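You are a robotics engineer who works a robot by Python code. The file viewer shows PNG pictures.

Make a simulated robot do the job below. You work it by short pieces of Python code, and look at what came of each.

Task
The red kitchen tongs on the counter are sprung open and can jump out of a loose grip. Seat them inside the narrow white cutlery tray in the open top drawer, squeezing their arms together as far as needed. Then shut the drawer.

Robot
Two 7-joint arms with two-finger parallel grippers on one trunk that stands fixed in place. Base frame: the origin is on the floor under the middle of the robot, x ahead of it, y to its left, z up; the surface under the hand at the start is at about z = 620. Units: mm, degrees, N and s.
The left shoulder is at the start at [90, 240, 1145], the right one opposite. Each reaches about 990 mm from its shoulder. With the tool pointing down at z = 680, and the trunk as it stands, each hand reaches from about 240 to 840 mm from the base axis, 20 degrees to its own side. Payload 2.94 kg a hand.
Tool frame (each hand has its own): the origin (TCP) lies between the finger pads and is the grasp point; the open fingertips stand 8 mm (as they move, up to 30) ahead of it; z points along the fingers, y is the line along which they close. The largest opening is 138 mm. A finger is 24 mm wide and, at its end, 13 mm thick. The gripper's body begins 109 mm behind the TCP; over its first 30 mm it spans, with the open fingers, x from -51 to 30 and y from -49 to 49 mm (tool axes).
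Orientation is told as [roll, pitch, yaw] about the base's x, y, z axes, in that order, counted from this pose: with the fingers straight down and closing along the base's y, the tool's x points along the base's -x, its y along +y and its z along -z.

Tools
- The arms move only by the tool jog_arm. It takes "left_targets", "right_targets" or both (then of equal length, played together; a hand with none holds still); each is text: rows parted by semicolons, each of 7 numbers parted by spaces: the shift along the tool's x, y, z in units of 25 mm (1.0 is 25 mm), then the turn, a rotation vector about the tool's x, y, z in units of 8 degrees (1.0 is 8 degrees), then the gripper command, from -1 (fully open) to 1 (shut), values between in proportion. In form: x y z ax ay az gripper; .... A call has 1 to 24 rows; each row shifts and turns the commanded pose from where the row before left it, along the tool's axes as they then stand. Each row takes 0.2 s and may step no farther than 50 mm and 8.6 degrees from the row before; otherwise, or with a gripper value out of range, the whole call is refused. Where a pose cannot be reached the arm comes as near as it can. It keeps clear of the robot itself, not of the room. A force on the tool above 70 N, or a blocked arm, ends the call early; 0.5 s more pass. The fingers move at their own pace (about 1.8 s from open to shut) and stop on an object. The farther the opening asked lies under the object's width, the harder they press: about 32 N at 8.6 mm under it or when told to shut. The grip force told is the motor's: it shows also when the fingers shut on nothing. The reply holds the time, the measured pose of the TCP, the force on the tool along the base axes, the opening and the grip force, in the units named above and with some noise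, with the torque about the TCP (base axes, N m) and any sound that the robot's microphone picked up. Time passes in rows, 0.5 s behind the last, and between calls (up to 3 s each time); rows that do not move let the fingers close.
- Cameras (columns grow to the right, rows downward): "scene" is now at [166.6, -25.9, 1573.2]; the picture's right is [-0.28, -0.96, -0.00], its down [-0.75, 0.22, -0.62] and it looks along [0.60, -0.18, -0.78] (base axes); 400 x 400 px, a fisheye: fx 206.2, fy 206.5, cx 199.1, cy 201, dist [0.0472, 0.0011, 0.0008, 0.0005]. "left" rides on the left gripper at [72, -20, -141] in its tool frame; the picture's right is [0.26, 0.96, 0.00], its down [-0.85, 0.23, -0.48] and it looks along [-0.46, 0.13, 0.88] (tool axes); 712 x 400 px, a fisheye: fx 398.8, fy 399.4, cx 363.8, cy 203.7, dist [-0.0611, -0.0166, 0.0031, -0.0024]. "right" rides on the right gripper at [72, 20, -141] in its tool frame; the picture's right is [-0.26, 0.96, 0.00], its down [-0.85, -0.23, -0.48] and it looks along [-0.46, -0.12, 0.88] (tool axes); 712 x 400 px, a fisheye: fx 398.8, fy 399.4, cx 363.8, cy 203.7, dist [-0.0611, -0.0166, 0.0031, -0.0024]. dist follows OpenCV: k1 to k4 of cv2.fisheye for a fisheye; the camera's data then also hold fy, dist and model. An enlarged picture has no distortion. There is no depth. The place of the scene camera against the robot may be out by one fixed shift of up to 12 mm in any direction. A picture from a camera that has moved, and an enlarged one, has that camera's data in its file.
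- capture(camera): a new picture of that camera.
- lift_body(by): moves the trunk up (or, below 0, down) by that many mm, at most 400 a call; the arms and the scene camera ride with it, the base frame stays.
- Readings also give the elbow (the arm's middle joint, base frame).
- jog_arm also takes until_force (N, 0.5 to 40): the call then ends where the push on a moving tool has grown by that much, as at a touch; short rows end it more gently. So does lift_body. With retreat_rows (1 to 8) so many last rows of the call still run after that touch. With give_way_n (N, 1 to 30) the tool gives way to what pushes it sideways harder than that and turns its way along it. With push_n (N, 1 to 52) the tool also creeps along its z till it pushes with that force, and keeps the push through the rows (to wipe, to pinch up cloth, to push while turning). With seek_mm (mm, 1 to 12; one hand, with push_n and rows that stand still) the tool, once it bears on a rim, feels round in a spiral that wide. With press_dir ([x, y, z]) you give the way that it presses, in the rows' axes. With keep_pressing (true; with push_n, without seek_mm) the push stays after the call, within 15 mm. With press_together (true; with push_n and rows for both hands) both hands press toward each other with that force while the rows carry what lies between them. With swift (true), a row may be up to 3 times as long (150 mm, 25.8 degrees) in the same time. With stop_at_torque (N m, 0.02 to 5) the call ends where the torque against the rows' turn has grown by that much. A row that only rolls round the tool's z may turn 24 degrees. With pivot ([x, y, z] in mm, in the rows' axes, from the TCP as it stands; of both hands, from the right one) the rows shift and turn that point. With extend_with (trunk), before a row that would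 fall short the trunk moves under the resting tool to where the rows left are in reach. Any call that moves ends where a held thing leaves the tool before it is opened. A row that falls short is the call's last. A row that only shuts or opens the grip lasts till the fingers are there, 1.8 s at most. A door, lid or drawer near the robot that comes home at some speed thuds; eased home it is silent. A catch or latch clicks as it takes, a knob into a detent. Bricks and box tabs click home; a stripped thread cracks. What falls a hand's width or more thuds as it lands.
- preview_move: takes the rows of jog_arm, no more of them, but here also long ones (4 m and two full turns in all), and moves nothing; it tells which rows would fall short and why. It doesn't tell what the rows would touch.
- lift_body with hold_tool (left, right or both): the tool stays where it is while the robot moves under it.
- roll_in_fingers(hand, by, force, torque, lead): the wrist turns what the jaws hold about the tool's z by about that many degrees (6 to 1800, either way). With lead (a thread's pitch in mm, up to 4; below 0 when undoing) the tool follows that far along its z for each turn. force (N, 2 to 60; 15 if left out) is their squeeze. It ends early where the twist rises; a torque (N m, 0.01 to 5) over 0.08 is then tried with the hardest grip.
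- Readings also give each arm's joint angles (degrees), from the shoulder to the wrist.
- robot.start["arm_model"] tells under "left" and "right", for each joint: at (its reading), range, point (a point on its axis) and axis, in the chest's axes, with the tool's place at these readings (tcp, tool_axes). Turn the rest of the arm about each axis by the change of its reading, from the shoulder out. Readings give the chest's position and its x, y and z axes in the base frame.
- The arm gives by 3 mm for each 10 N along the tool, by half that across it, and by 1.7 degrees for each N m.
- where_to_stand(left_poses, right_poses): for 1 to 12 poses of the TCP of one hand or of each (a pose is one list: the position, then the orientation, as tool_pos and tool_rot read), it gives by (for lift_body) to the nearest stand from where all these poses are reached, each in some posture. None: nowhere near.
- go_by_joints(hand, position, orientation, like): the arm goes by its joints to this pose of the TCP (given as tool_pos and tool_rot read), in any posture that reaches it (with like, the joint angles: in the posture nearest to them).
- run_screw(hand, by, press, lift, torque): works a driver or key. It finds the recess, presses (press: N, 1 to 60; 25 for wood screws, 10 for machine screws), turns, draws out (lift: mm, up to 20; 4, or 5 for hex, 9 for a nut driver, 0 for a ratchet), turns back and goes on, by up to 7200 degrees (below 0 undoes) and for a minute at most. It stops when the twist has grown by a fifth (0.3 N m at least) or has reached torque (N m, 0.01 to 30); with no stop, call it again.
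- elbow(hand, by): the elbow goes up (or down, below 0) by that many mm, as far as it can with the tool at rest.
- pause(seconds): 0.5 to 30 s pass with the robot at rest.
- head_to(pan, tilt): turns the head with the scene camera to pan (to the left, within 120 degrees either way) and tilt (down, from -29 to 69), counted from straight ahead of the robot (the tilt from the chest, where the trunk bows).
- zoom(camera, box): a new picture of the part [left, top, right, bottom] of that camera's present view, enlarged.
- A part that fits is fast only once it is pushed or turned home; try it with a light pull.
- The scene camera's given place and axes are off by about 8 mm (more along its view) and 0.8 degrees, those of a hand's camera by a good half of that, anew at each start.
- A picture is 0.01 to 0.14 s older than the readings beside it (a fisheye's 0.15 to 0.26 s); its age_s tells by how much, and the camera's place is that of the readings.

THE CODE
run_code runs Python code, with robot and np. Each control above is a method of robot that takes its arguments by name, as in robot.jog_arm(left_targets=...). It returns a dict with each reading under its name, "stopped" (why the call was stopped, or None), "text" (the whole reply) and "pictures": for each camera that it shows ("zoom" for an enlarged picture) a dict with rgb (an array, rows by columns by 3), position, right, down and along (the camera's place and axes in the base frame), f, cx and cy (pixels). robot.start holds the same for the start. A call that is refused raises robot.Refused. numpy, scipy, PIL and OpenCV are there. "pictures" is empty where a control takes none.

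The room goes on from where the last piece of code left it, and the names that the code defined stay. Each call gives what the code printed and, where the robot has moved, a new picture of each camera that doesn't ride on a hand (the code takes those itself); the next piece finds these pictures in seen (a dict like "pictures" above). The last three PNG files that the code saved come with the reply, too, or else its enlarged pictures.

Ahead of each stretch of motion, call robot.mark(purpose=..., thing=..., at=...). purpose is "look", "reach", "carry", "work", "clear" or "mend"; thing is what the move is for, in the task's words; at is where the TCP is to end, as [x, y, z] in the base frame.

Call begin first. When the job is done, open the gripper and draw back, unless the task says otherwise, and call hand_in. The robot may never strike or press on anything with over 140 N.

Request:
begin()

```text
The code runs in /workdir/runs/start0.
t: 0.0
left_tool_pos: [425.2, -78.3, 1092.2]
left_tool_rot: [-0.1, 0.0, 0.0]
left_wrist_force: [0.3, -0.1, -0.6]
left_ft_torque: [-0.01, -0.01, -0.02]
left_grip_width: 138.1
left_grip_force: 0.0
left_joint angles: [110.3, 30.6, -60.4, 91.1, -73.4, 104.5, -91.9]
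left_elbow: [450.3, 252.3, 1251.4]
right_tool_pos: [288.9, -421.8, 1105.4]
right_tool_rot: [0.1, 0.1, 0.1]
right_wrist_force: [-0.6, -0.7, -0.7]
right_ft_torque: [-0.02, 0.0, 0.0]
right_grip_width: 137.9
right_grip_force: 0.1
right_joint angles: [-35.2, 96.7, 76.3, 118.0, -63.2, 115.2, -148.0]
right_elbow: [47.1, -617.2, 1202.1]
trunk travel left (down, up): [-293.0, 442.0]
chest position: [46.3, 0.1, 1121.1]
chest axes: [[0.9918, 0.0002, -0.1278], [-0.0002, 1.0, 0.0004], [0.1278, -0.0004, 0.9918]]
head pan, tilt: [-16.4, 51.5]
at 0 s; pictures: scene
```

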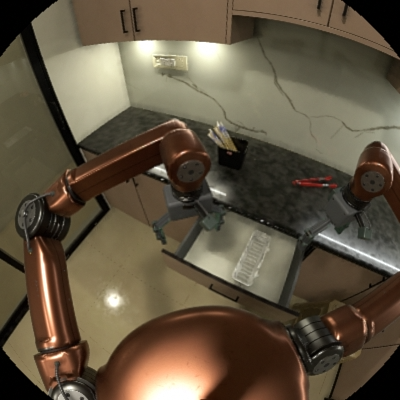

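```python
from PIL import Image
import json
print(robot.start.keys())
print(robot.start['arm_model'])
p=robot.start['pictures']['scene']
print({k:v for k,v in p.items() if k!='rgb'})
def save(p,name,scale=1):
    im=Image.fromarray(np.asarray(p['rgb']).astype(np.uint8))
    if scale!=1: im=im.resize((int(im.width*scale),int(im.height*scale)),Image.LANCZOS)
    im.save(name)
save(p,'s0.png',2.5)
z1=robot.zoom(camera='scene',box=[280,150,350,220])['pictures']['zoom']
z2=robot.zoom(camera='scene',box=[160,180,320,340])['pictures']['zoom']
print({k:v for k,v in z1.items() if k!='rgb'},z1['rgb'].shape)
save(z1,'z1.png',2);save(z2,'z2.png',2)
```

```text
dict_keys(['stopped', 'text', 't', 'left_tool_pos', 'left_tool_rot', 'left_wrist_force', 'left_ft_torque', 'left_grip_width', 'left_grip_force', 'left_joint angles', 'left_elbow', 'right_tool_pos', 'right_tool_rot', 'right_wrist_force', 'right_ft_torque', 'right_grip_width', 'right_grip_force', 'right_joint angles', 'right_elbow', 'trunk travel left (down, up)', 'chest position', 'chest axes', 'head pan, tilt', 'pictures', 'arm_model'])
{'left': {'at': [110.28, 30.59, -60.37, 91.13, -73.44, 104.48, -91.86], 'range': [[-66.0, 170.0], [-23.0, 147.0], [-147.0, 147.0], [2.0, 144.0], [-164.0, 164.0], [-115.0, 115.0], [-172.0, 172.0]], 'point': [[19.7, 175.4, 0.0], [40.2, 240.6, 28.1], [142.6, 254.3, 72.0], [382.3, 255.7, 182.7], [411.2, 151.9, 223.2], [346.1, -77.6, 274.2], [353.2, -77.6, 219.6]], 'axis': [[0.0, -0.9555, -0.2952], [-0.3469, -0.2768, 0.8961], [-0.9123, -0.1219, -0.3909], [0.4091, -0.2306, -0.8829], [0.0005, 0.9676, -0.2525], [0.9913, 0.0328, 0.1278], [-0.1279, 0.0004, 0.9918]], 'slides': [False, False, False, False, False, False, False], 'tcp': [379.0, -77.7, 19.3], 'tool_axes': [[-0.9918, -0.0004, -0.1279], [-0.0004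, 1.0, -0.0005], [0.1279, -0.0004, -0.9918]]}, 'right': {'at': [-35.2, 96.68, 76.28, 118.01, -63.2, 115.16, -148.01], 'range': [[-66.0, 170.0], [-23.0, 147.0], [-147.0, 147.0], [2.0, 144.0], [-164.0, 164.0], [-115.0, 115.0], [-172.0, 172.0]], 'point': [[19.7, -174.5, 0.2], [7.1, -247.3, 4.0], [-4.8, -357.7, 20.7], [-8.8, -614.8, 80.8], [77.5, -588.8, 152.3], [209.1, -420.4, 270.0], [216.1, -420.4, 215.4]], 'axis': [[-0.0001, -0.9552, 0.2959], [-0.8172, 0.1706, 0.5505], [-0.1053, -0.9833, 0.1485], [-0.6595, 0.1808, 0.7297], [0.7066, 0.4804, 0.5196], [-0.5264, 0.8475, -0.0678], [0.1276, -0.0001, -0.9918]], 'slides': [False, False, False, False, False, False, False], 'tcp': [241.9, -420.4, 15.1], 'tool_axes': [[-0.9918, -0.0012, -0.1276], [-0.0012, 1.0, -0.0002], [0.1276, -0.0001, -0.9918]]}}
{'position': array([ 166.6,  -25.9, 1573.2]), 'right': array([-2.824e-01, -9.593e-01, -3.000e-04]), 'down': array([-0.7507,  0.2212, -0.6225]), 'along': array([ 0.5972, -0.1756, -0.7826]), 'f': 206.2, 'cx': 199.1, 'cy': 201.0, 'fy': 206.5, 'dist': array([0.0472, 0.0011, 0.0008, 0.0005]), 'model': 'fisheye', 'age_s': 0.233}
{'position': array([ 166.6,  -25.9, 1573.2]), 'right': array([-2.824e-01, -9.593e-01, -3.000e-04]), 'down': array([-0.7507,  0.2212, -0.6225]), 'along': array([ 0.5972, -0.1756, -0.7826]), 'f': 842.6, 'cx': -346.9, 'cy': 279.7, 'age_s': 0.233} (400, 400, 3)
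at 0 s; pictures: s0.png, z1.png, z2.png
```

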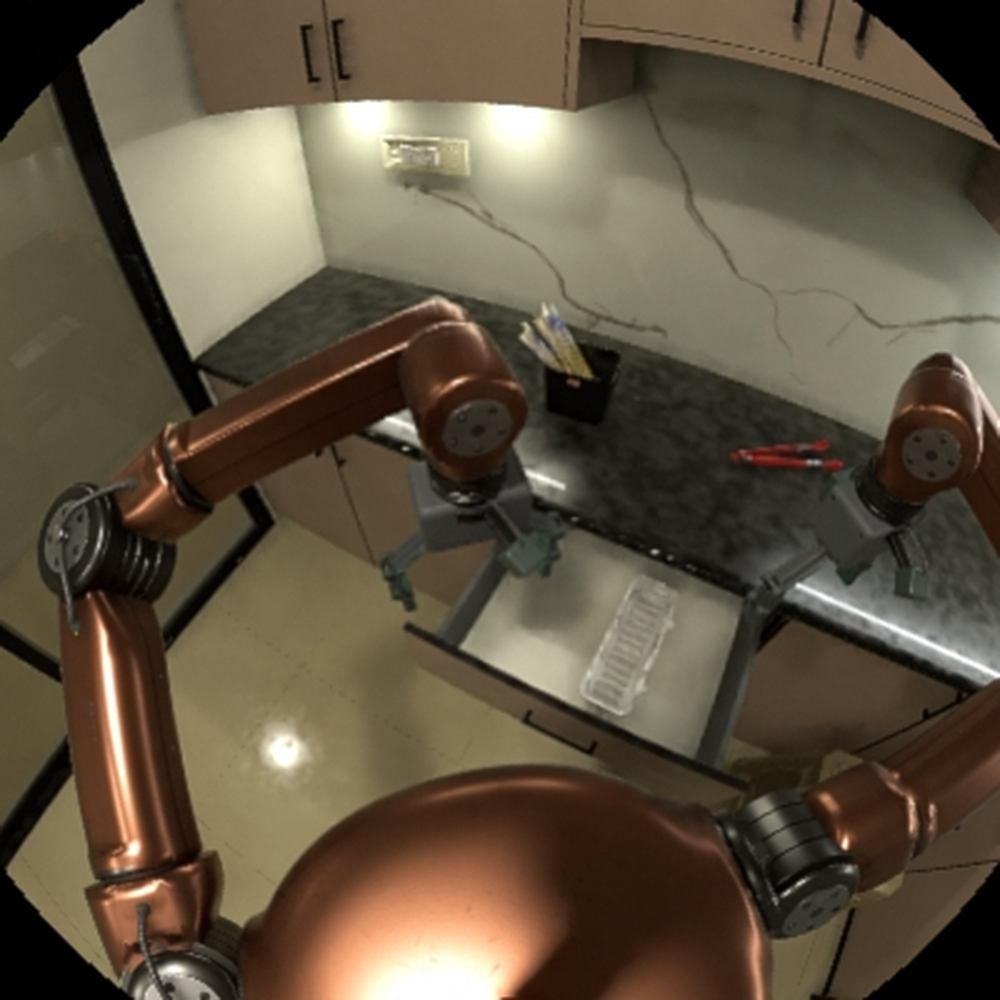

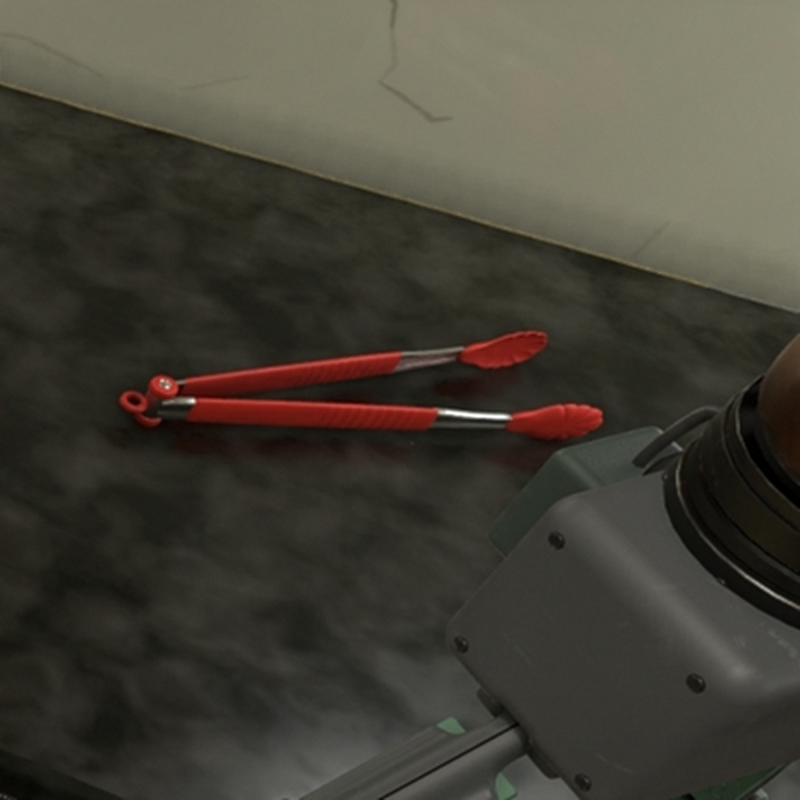

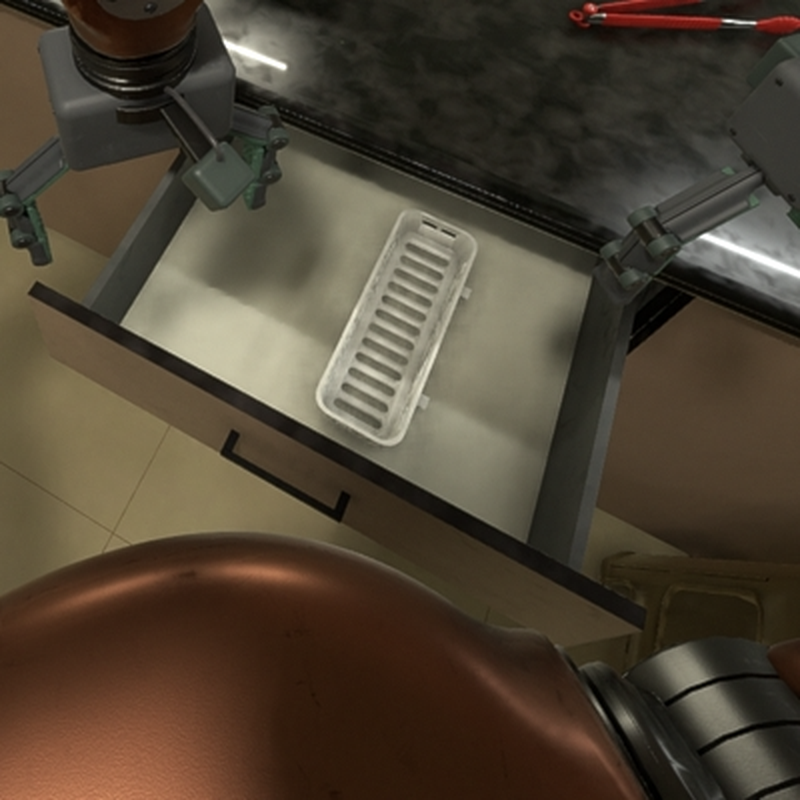

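```python
L0=robot.capture(camera='left')['pictures']['left']
R0=robot.capture(camera='right')['pictures']['right']
for p in (L0,R0): print({k:v for k,v in p.items() if k!='rgb'})
z3=robot.zoom(camera='scene',box=[215,222,287,294])['pictures']['zoom']
save(L0,'L0.png',2);save(R0,'R0.png',2);save(z3,'z3.png',2)
```

```text
{'position': array([ 352.5,  -99.4, 1234.4]), 'right': array([-2.622e-01,  9.650e-01, -1.000e-04]), 'down': array([0.8486, 0.2306, 0.4761]), 'along': array([ 0.4595,  0.1247, -0.8794]), 'f': 398.8, 'cx': 363.8, 'cy': 203.7, 'fy': 399.4, 'dist': array([-0.0611, -0.0166,  0.0031, -0.0024]), 'model': 'fisheye', 'age_s': 0.229}
{'position': array([ 216.4, -402.7, 1247.2]), 'right': array([2.620e-01, 9.651e-01, 5.000e-04]), 'down': array([ 0.8487, -0.2306,  0.476 ]), 'along': array([ 0.4595, -0.1243, -0.8795]), 'f': 398.8, 'cx': 363.8, 'cy': 203.7, 'fy': 399.4, 'dist': array([-0.0611, -0.0166,  0.0031, -0.0024]), 'model': 'fisheye', 'age_s': 0.183}
at 0 s; pictures: L0.png, R0.png, z3.png
```

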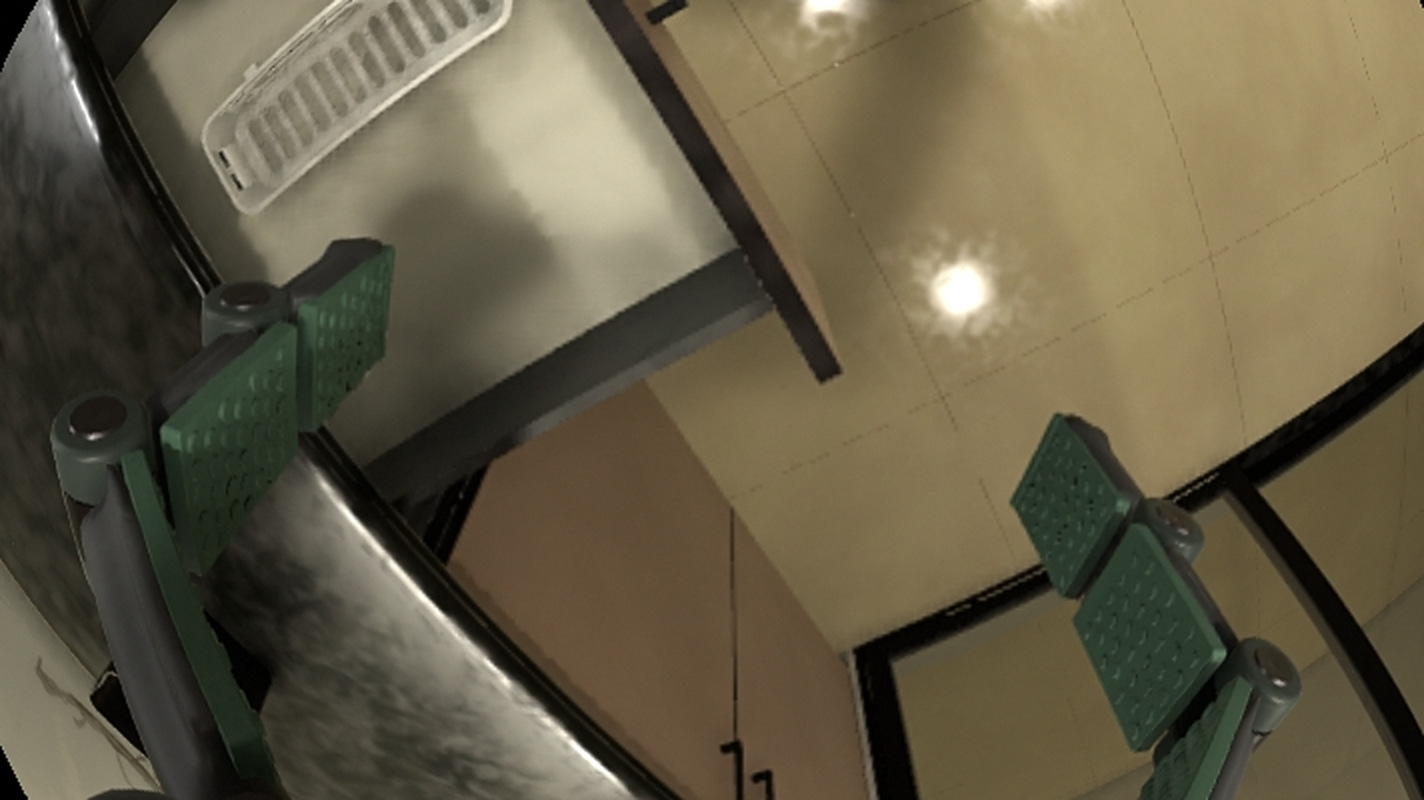

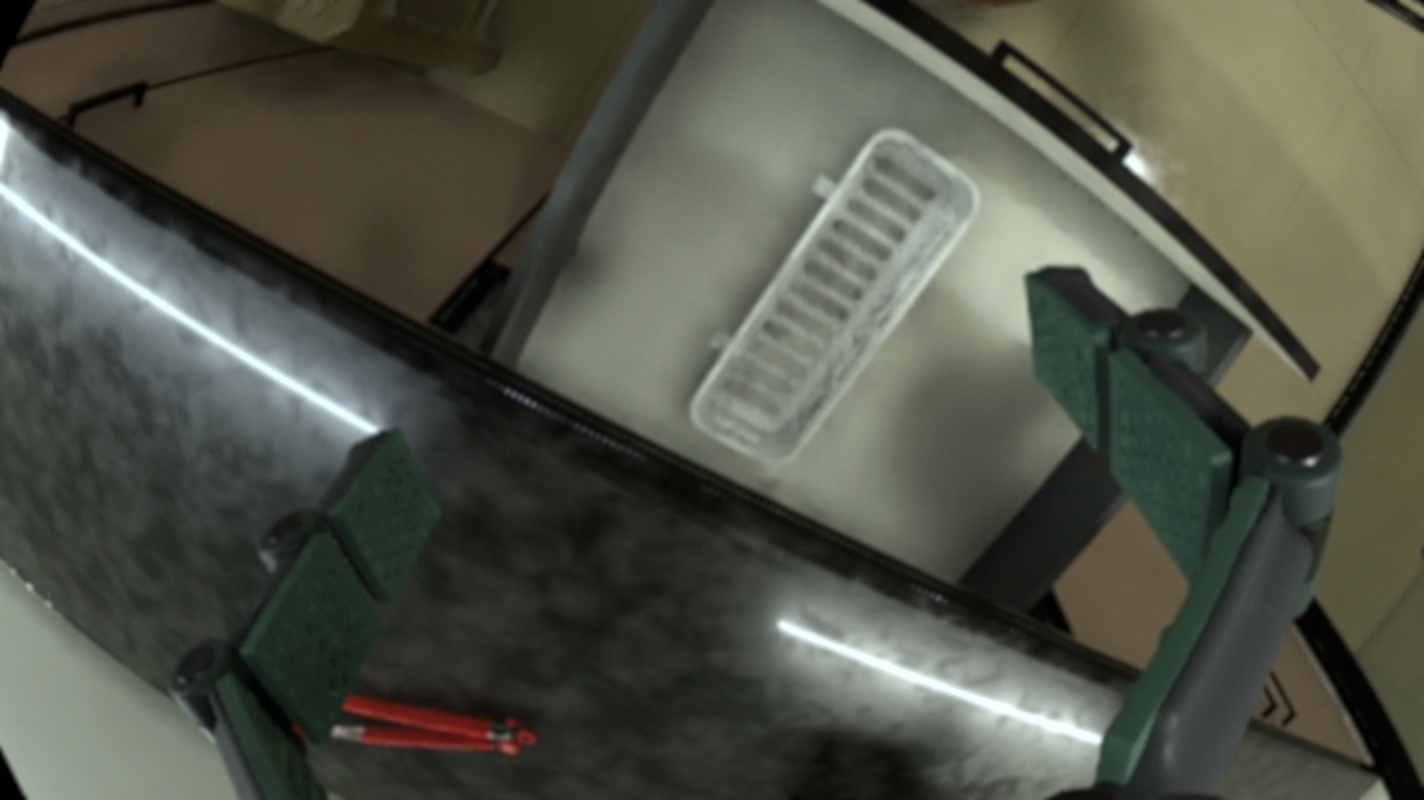

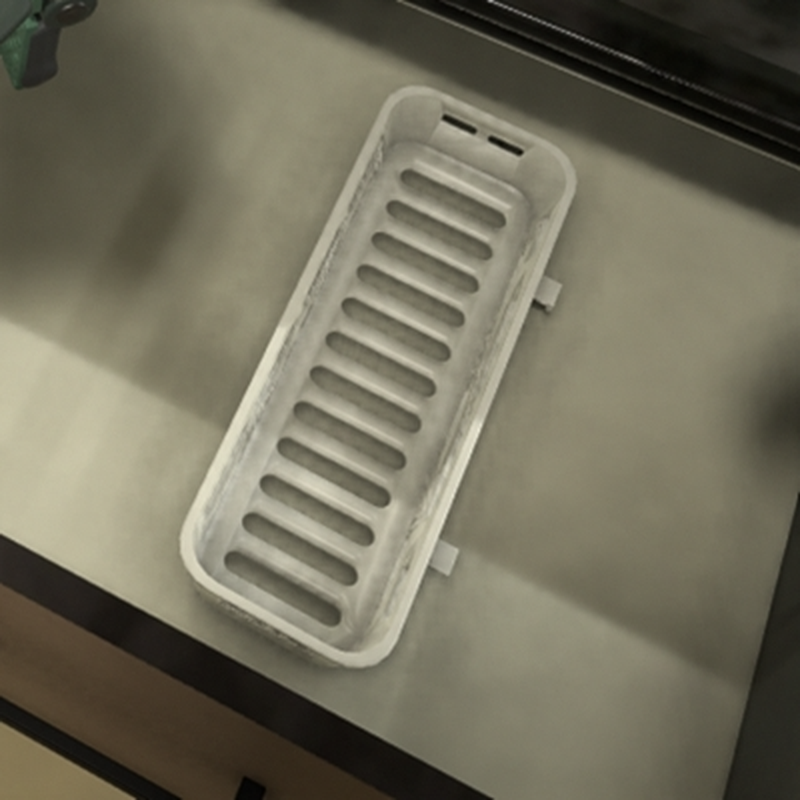

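```python
import cv2
def ray(p,u,v):
    if p.get('model')=='fisheye':
        K=np.array([[p['f'],0,p['cx']],[0,p['fy'],p['cy']],[0,0,1.]])
        xd=(u-p['cx'])/p['f']; yd=(v-p['cy'])/p['fy']
        td=np.hypot(xd,yd); k=p['dist']; t=td
        for _ in range(30):
            t-= (t*(1+k[0]*t**2+k[1]*t**4+k[2]*t**6+k[3]*t**8)-td)/(1+3*k[0]*t**2+5*k[1]*t**4+7*k[2]*t**6+9*k[3]*t**8)
        s=np.sin(t)/max(td,1e-12)
        c=np.array([xd*s,yd*s,np.cos(t)])
    else:
        c=np.array([(u-p['cx'])/p['f'],(v-p['cy'])/p.get('fy',p['f']),1.])
    d=c[0]*np.array(p['right'])+c[1]*np.array(p['down'])+c[2]*np.array(p['along'])
    return np.array(p['position'],float),d/np.linalg.norm(d)
def proj(p,X):
    d=np.array(X,float)-p['position']
    c=np.array([d@p['right'],d@p['down'],d@p['along']])
    if p.get('model')=='fisheye':
        r=np.hypot(c[0],c[1]); t=np.arctan2(r,c[2]); k=p['dist']
        td=t*(1+k[0]*t**2+k[1]*t**4+k[2]*t**6+k[3]*t**8)
        return np.array([p['cx']+p['f']*td*c[0]/r,p['cy']+p['fy']*td*c[1]/r])
    return np.array([p['cx']+p['f']*c[0]/c[2],p['cy']+p.get('fy',p['f'])*c[1]/c[2]])
def onz(p,u,v,z):
    o,d=ray(p,u,v); return o+d*(z-o[2])/d[2]
def tri(obs):
    A=np.zeros((3,3));b=np.zeros(3);rs=[]
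    for p,u,v in obs:
        o,d=ray(p,u,v);M=np.eye(3)-np.outer(d,d);A+=M;b+=M@o;rs.append((o,M))
    X=np.linalg.solve(A,b)
    return X.round(1),[round(float(np.linalg.norm(M@(X-o))),1) for o,M in rs]
zr1=robot.zoom(camera='right',box=[150,300,290,400])['pictures']['zoom']
zr2=robot.zoom(camera='right',box=[320,50,520,250])['pictures']['zoom']
zl2=robot.zoom(camera='left',box=[80,0,280,130])['pictures']['zoom']
for p in (zr1,zr2,zl2): print(p['rgb'].shape,p['f'],p['cx'],p['cy'])
save(zr1,'a.png',2);save(zr2,'b.png',2);save(zl2,'c.png',2)
```

```text
(712, 712, 3) 1409.1 982.6 -270.8
(712, 712, 3) 1258.8 147.8 554.7
(712, 712, 3) 800.4 885.3 749.4
at 0 s; pictures: a.png, b.png, c.png
```

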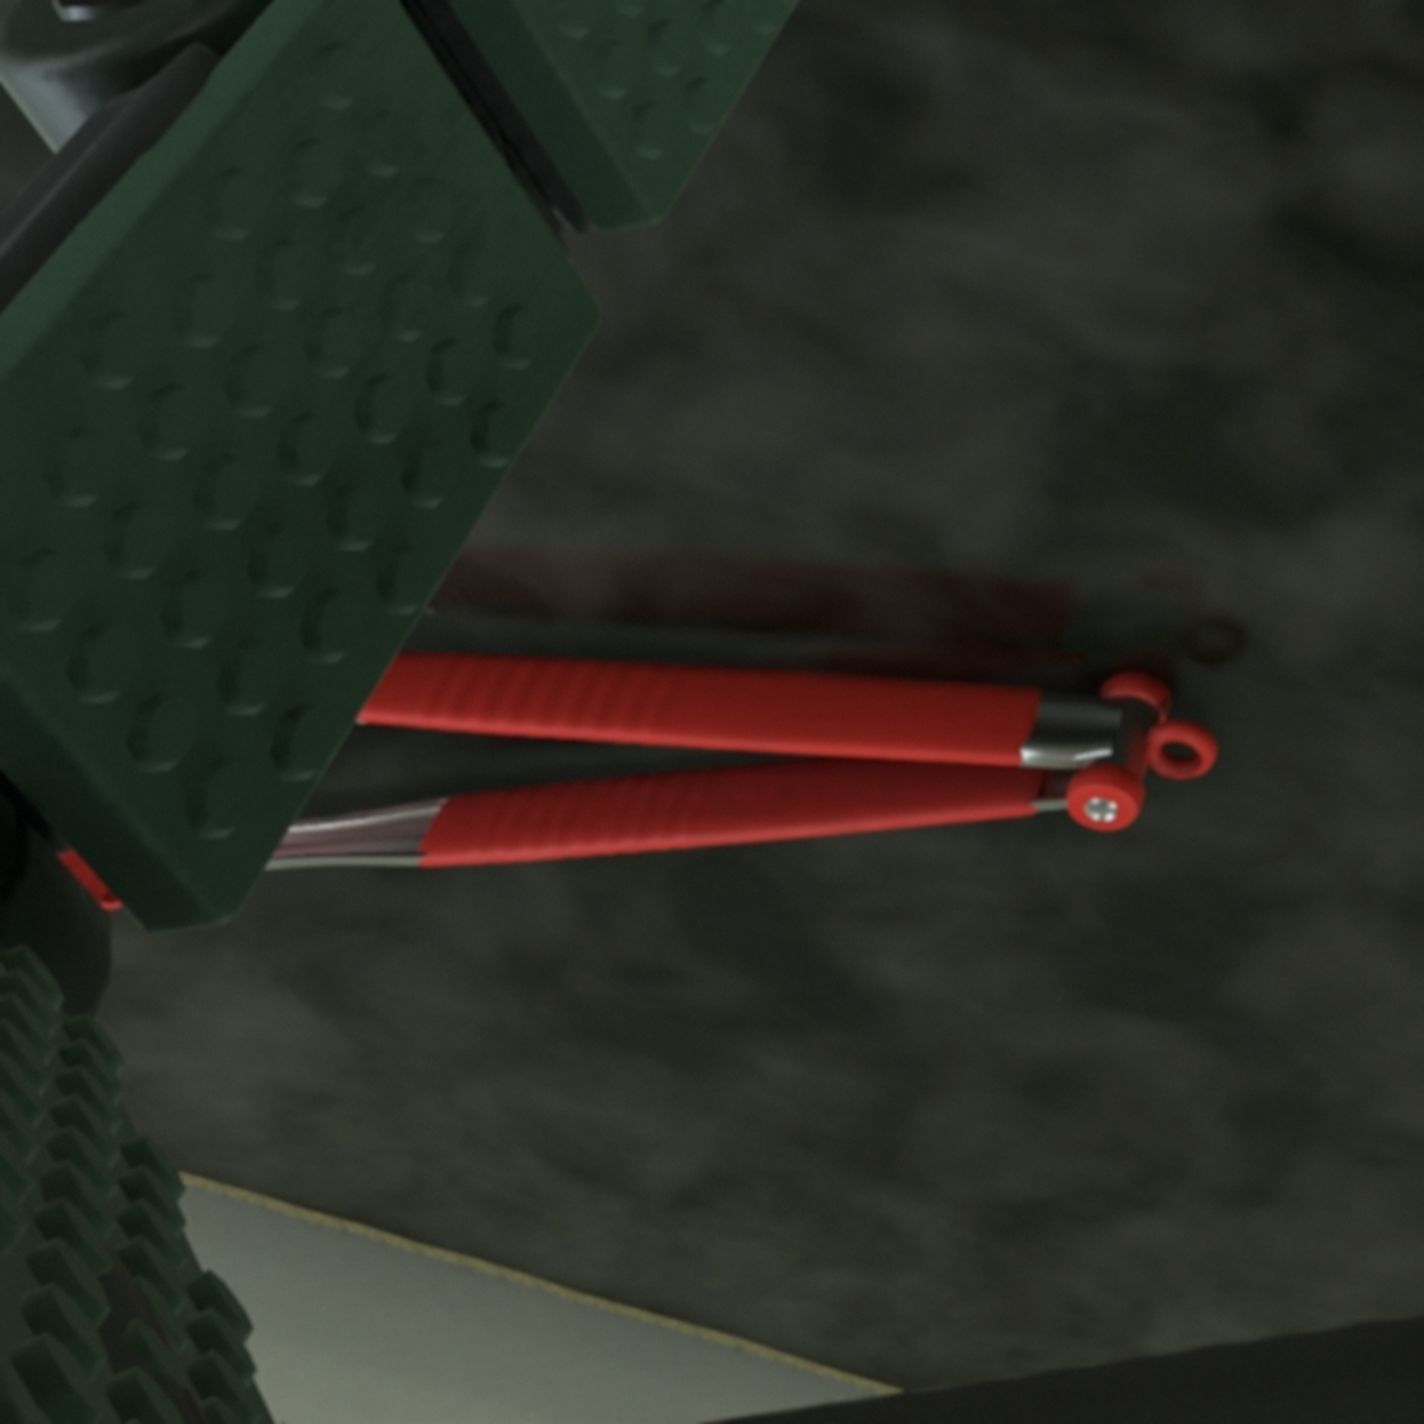

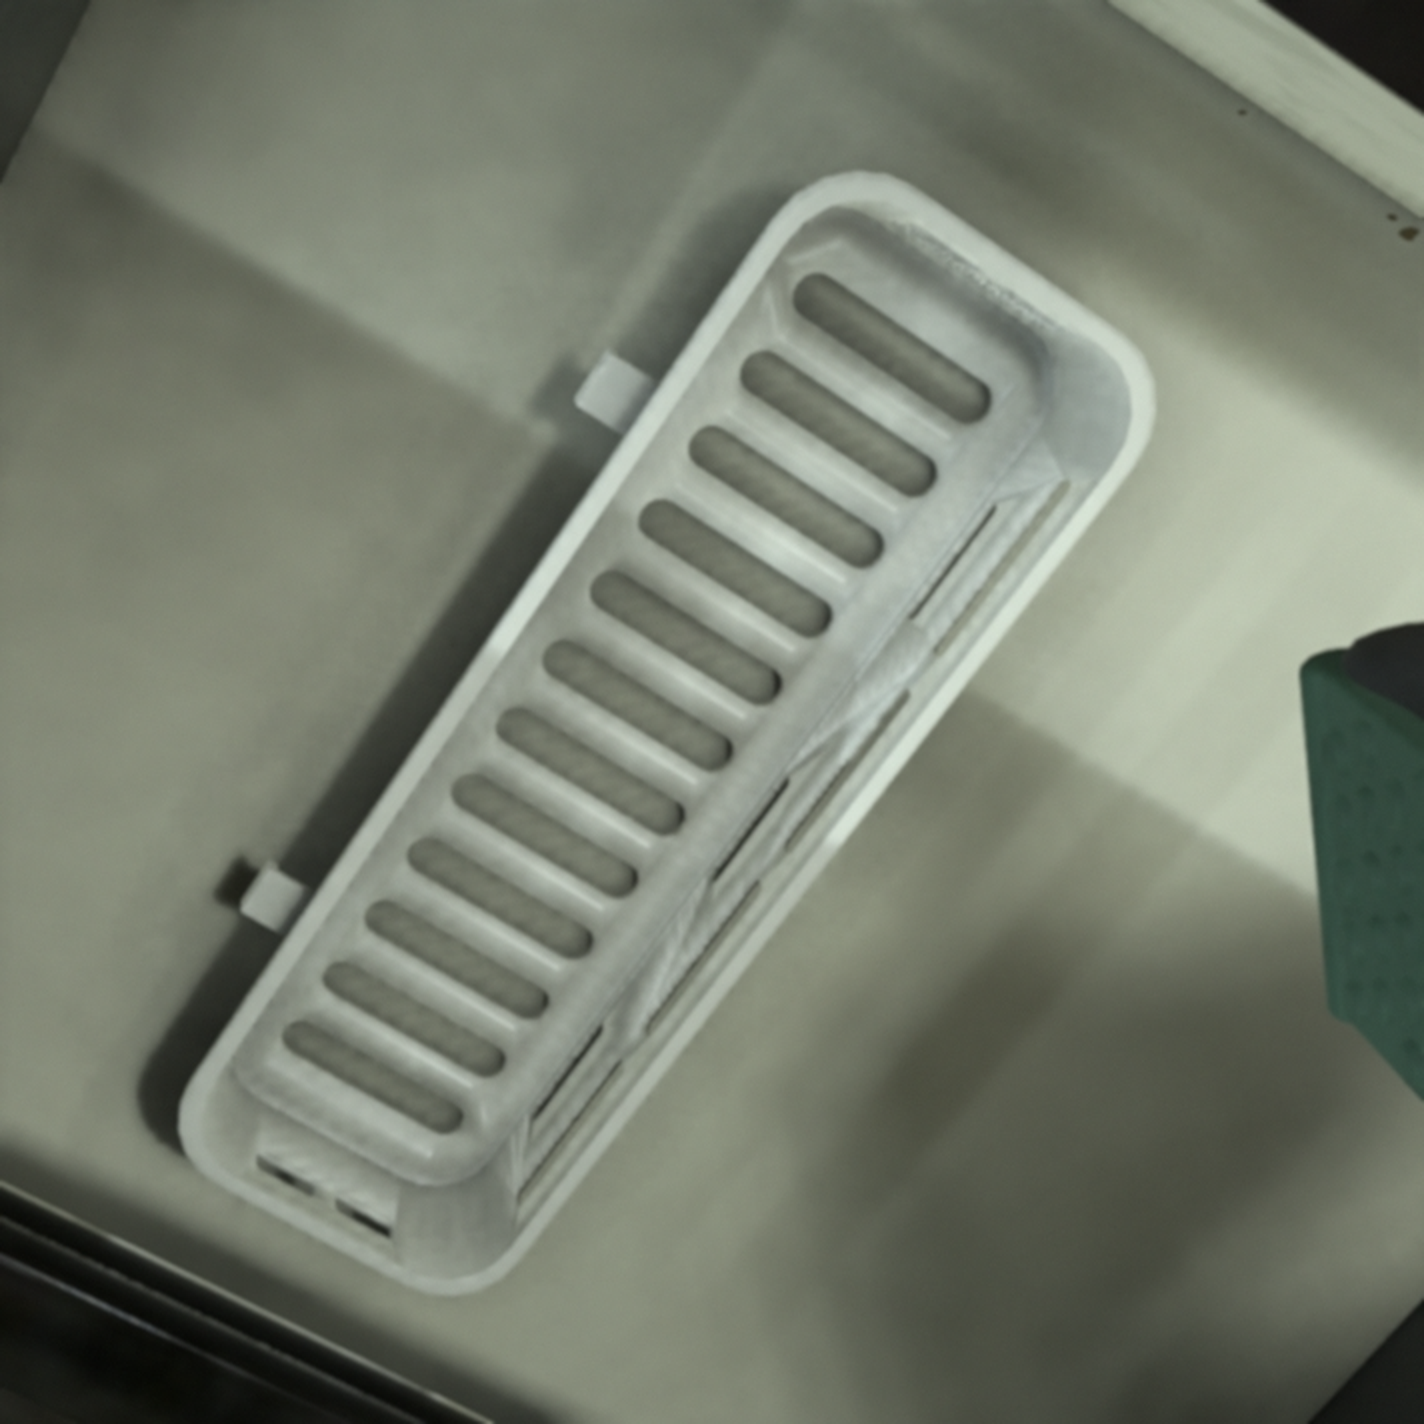

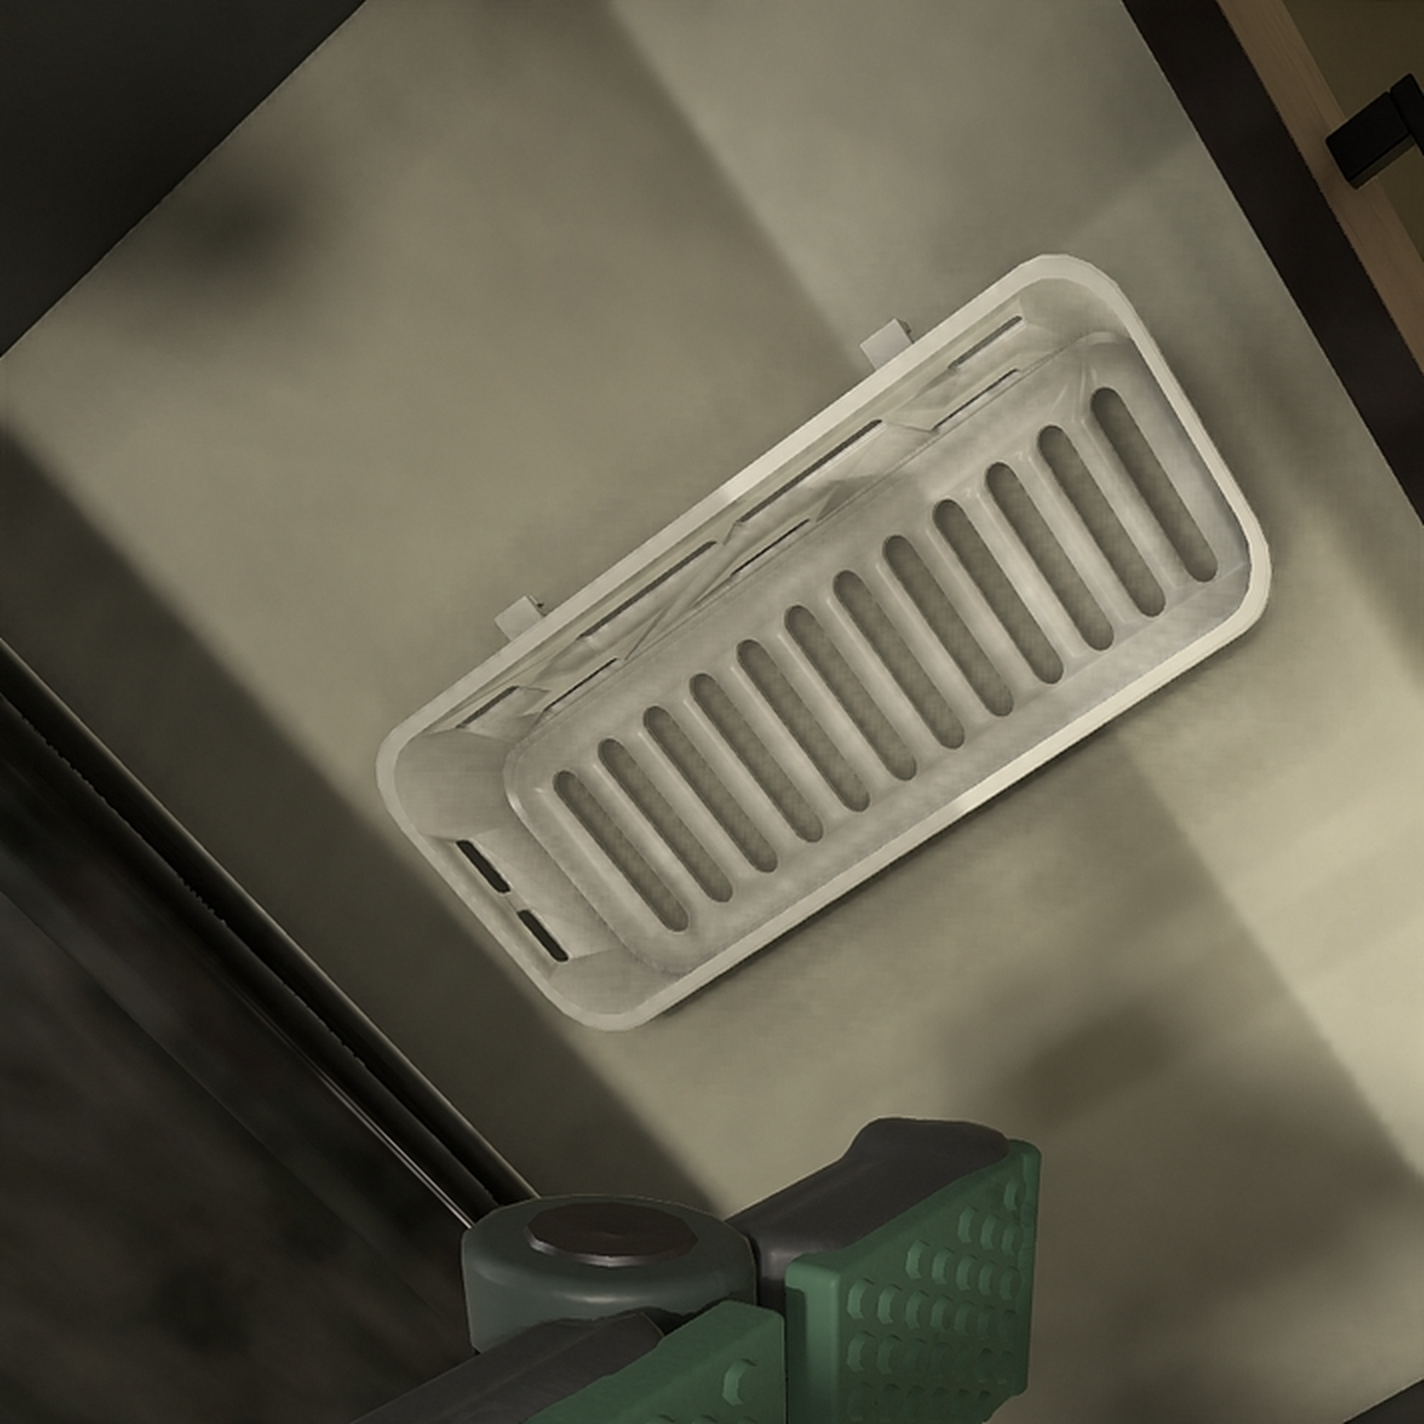

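```python
def T(*obs): return tri([(p,u/2-.25,v/2-.25) for p,u,v in obs])
F={'slotNR':((330,613),(817,296),(1105,402)),'slotNL':((236,562),(969,400),(1200,565)),
'slotFR':((497,219),(298,1037),(566,783)),'slotFL':((410,179),(445,1116),(676,917)),
'tabN_f':((459,548),(576,400),(861,344)),'tabN_n':((450,576),(608,351),(897,319)),
'tabF_f':((562,284),(241,908),(495,617)),'tabF_n':((553,309),(269,866),(525,596)),
'rimR':((480,423),(494,650),(730,495)),'rimL':((282,332),(835,840),(965,803))}
for k,(s,r,l) in F.items():
    print(k,T((z3,*s),(zr2,*r),(zl2,*l)),T((zr2,*r),(zl2,*l)),T((z3,*s),(zr2,*r)))
G={'rivet':((165,383),(1100,808)),'ring':((133,401),(1182,752)),'nearRedStartTop':((196,399),(1022,765)),'farRedEndTop':((401,352),(420,866)),'nearRedEndTop':((439,409),(358,721))}
for k,(s,r) in G.items(): print(k,T((z1,*s),(zr1,*r)))
```

```text
slotNR (array([ 354.3, -311.7,  648.1]), [7.9, 4.1, 8.2]) (array([ 350.6, -313.6,  647.3]), [5.1, 5.1]) (array([ 362.1, -313.4,  631.6]), [3.0, 3.0])
slotNL (array([ 389.1, -281.1,  642.3]), [7.0, 3.1, 7.1]) (array([ 385.7, -282.5,  642.3]), [4.1, 4.1]) (array([ 396.1, -281.7,  629.6]), [2.7, 2.7])
slotFR (array([ 508.8, -478.3,  646.2]), [8.0, 3.0, 7.0]) (array([ 504.3, -479.5,  648.9]), [3.5, 3.5]) (array([ 523. , -485.1,  621.8]), [1.9, 1.9])
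slotFL (array([ 544.7, -447.1,  641.9]), [6.9, 2.3, 6.3]) (array([ 540.2, -448. ,  645.3]), [3.0, 3.0]) (array([ 556.9, -451.3,  623.3]), [1.5, 1.5])
tabN_f (array([ 358.2, -371.7,  671.9]), [8.3, 3.8, 7.5]) (array([ 354.4, -373.7,  670.5]), [4.1, 4.1]) (array([ 366. , -374.8,  654.5]), [3.7, 3.7])
tabN_n (array([ 349.3, -362.5,  670.6]), [7.6, 3.7, 7.3]) (array([ 345.8, -364.3,  669.4]), [4.3, 4.3]) (array([ 356.5, -365.3,  654.4]), [3.2, 3.2])
tabF_f (array([ 458.3, -479. ,  672.5]), [8.3, 3.2, 6.9]) (array([ 454.1, -480.6,  673.6]), [3.3, 3.3]) (array([ 471. , -486.3,  648.2]), [2.7, 2.7])
tabF_n (array([ 449.3, -469.4,  671.7]), [7.7, 3.2, 6.3]) (array([ 445.5, -471.1,  673.4]), [3.0, 3.0]) (array([ 461.2, -476. ,  647.6]), [2.2, 2.2])
rimR (array([ 405.3, -403. ,  683. ]), [7.1, 3.4, 7.1]) (array([ 401.9, -404.7,  683.4]), [4.2, 4.2]) (array([ 414.4, -406.8,  665.4]), [2.2, 2.2])
rimL (array([ 473.2, -334.8,  680.3]), [6.3, 3.2, 7.2]) (array([ 469.5, -336.2,  682.7]), [4.4, 4.4]) (array([ 482.5, -336.1,  666.8]), [1.1, 1.1])
rivet (array([ 721.9, -743.8,  826.2]), [1.6, 1.6])
ring (array([ 723.3, -727.5,  813.7]), [1.7, 1.7])
nearRedStartTop (array([ 707. , -757.3,  823. ]), [1.7, 1.7])
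farRedEndTop (array([ 710.7, -914.8,  816.4]), [2.4, 2.4])
nearRedEndTop (array([ 662.3, -904.2,  815.2]), [1.7, 1.7])
at 0 s; pictures: none, as the robot has not moved
```

```python
for z in (810,835):
    for k,(u,v) in {'ringend':(119,399),'ring':(133,401),'tipfar':(548,338),'tipnear':(604,417),'farhead0':(462,355),'nearhead0':(510,423)}.items():
        print(z,k,onz(z1,u/2,v/2,z).round(1))
for yaw in (-105,75):
  for z in (820,845):
    r=robot.where_to_stand(right_poses=[[680,-850,z,0,0,yaw]])
    print(yaw,z,r['text'])
zs_h=robot.zoom(camera='scene',box=[155,240,255,340])['pictures']['zoom']
zr_h=robot.zoom(camera='right',box=[470,0,680,200])['pictures']['zoom']
zl_h=robot.zoom(camera='left',box=[280,0,500,220])['pictures']['zoom']
save(zs_h,'a.png',2);save(zr_h,'b.png',2);save(zl_h,'c.png',2)
```

```text
810 ringend [ 728.3 -721.4  810. ]
810 ring [ 724.3 -728.8  810. ]
810 tipfar [  697.6 -1018.3   810. ]
810 tipnear [  629.8 -1001.1   810. ]
810 farhead0 [ 700.3 -954.3  810. ]
810 nearhead0 [ 642.  -941.6  810. ]
835 ringend [ 709.9 -698.6  835. ]
835 ring [ 706.  -705.8  835. ]
835 tipfar [ 680.2 -985.8  835. ]
835 tipnear [ 614.6 -969.1  835. ]
835 farhead0 [ 682.8 -923.9  835. ]
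835 nearhead0 [ 626.4 -911.6  835. ]
-105 820 by: None
-105 845 by: None
75 820 by: None
75 845 by: None
at 0 s; pictures: scene, a.png, b.png, c.png
```

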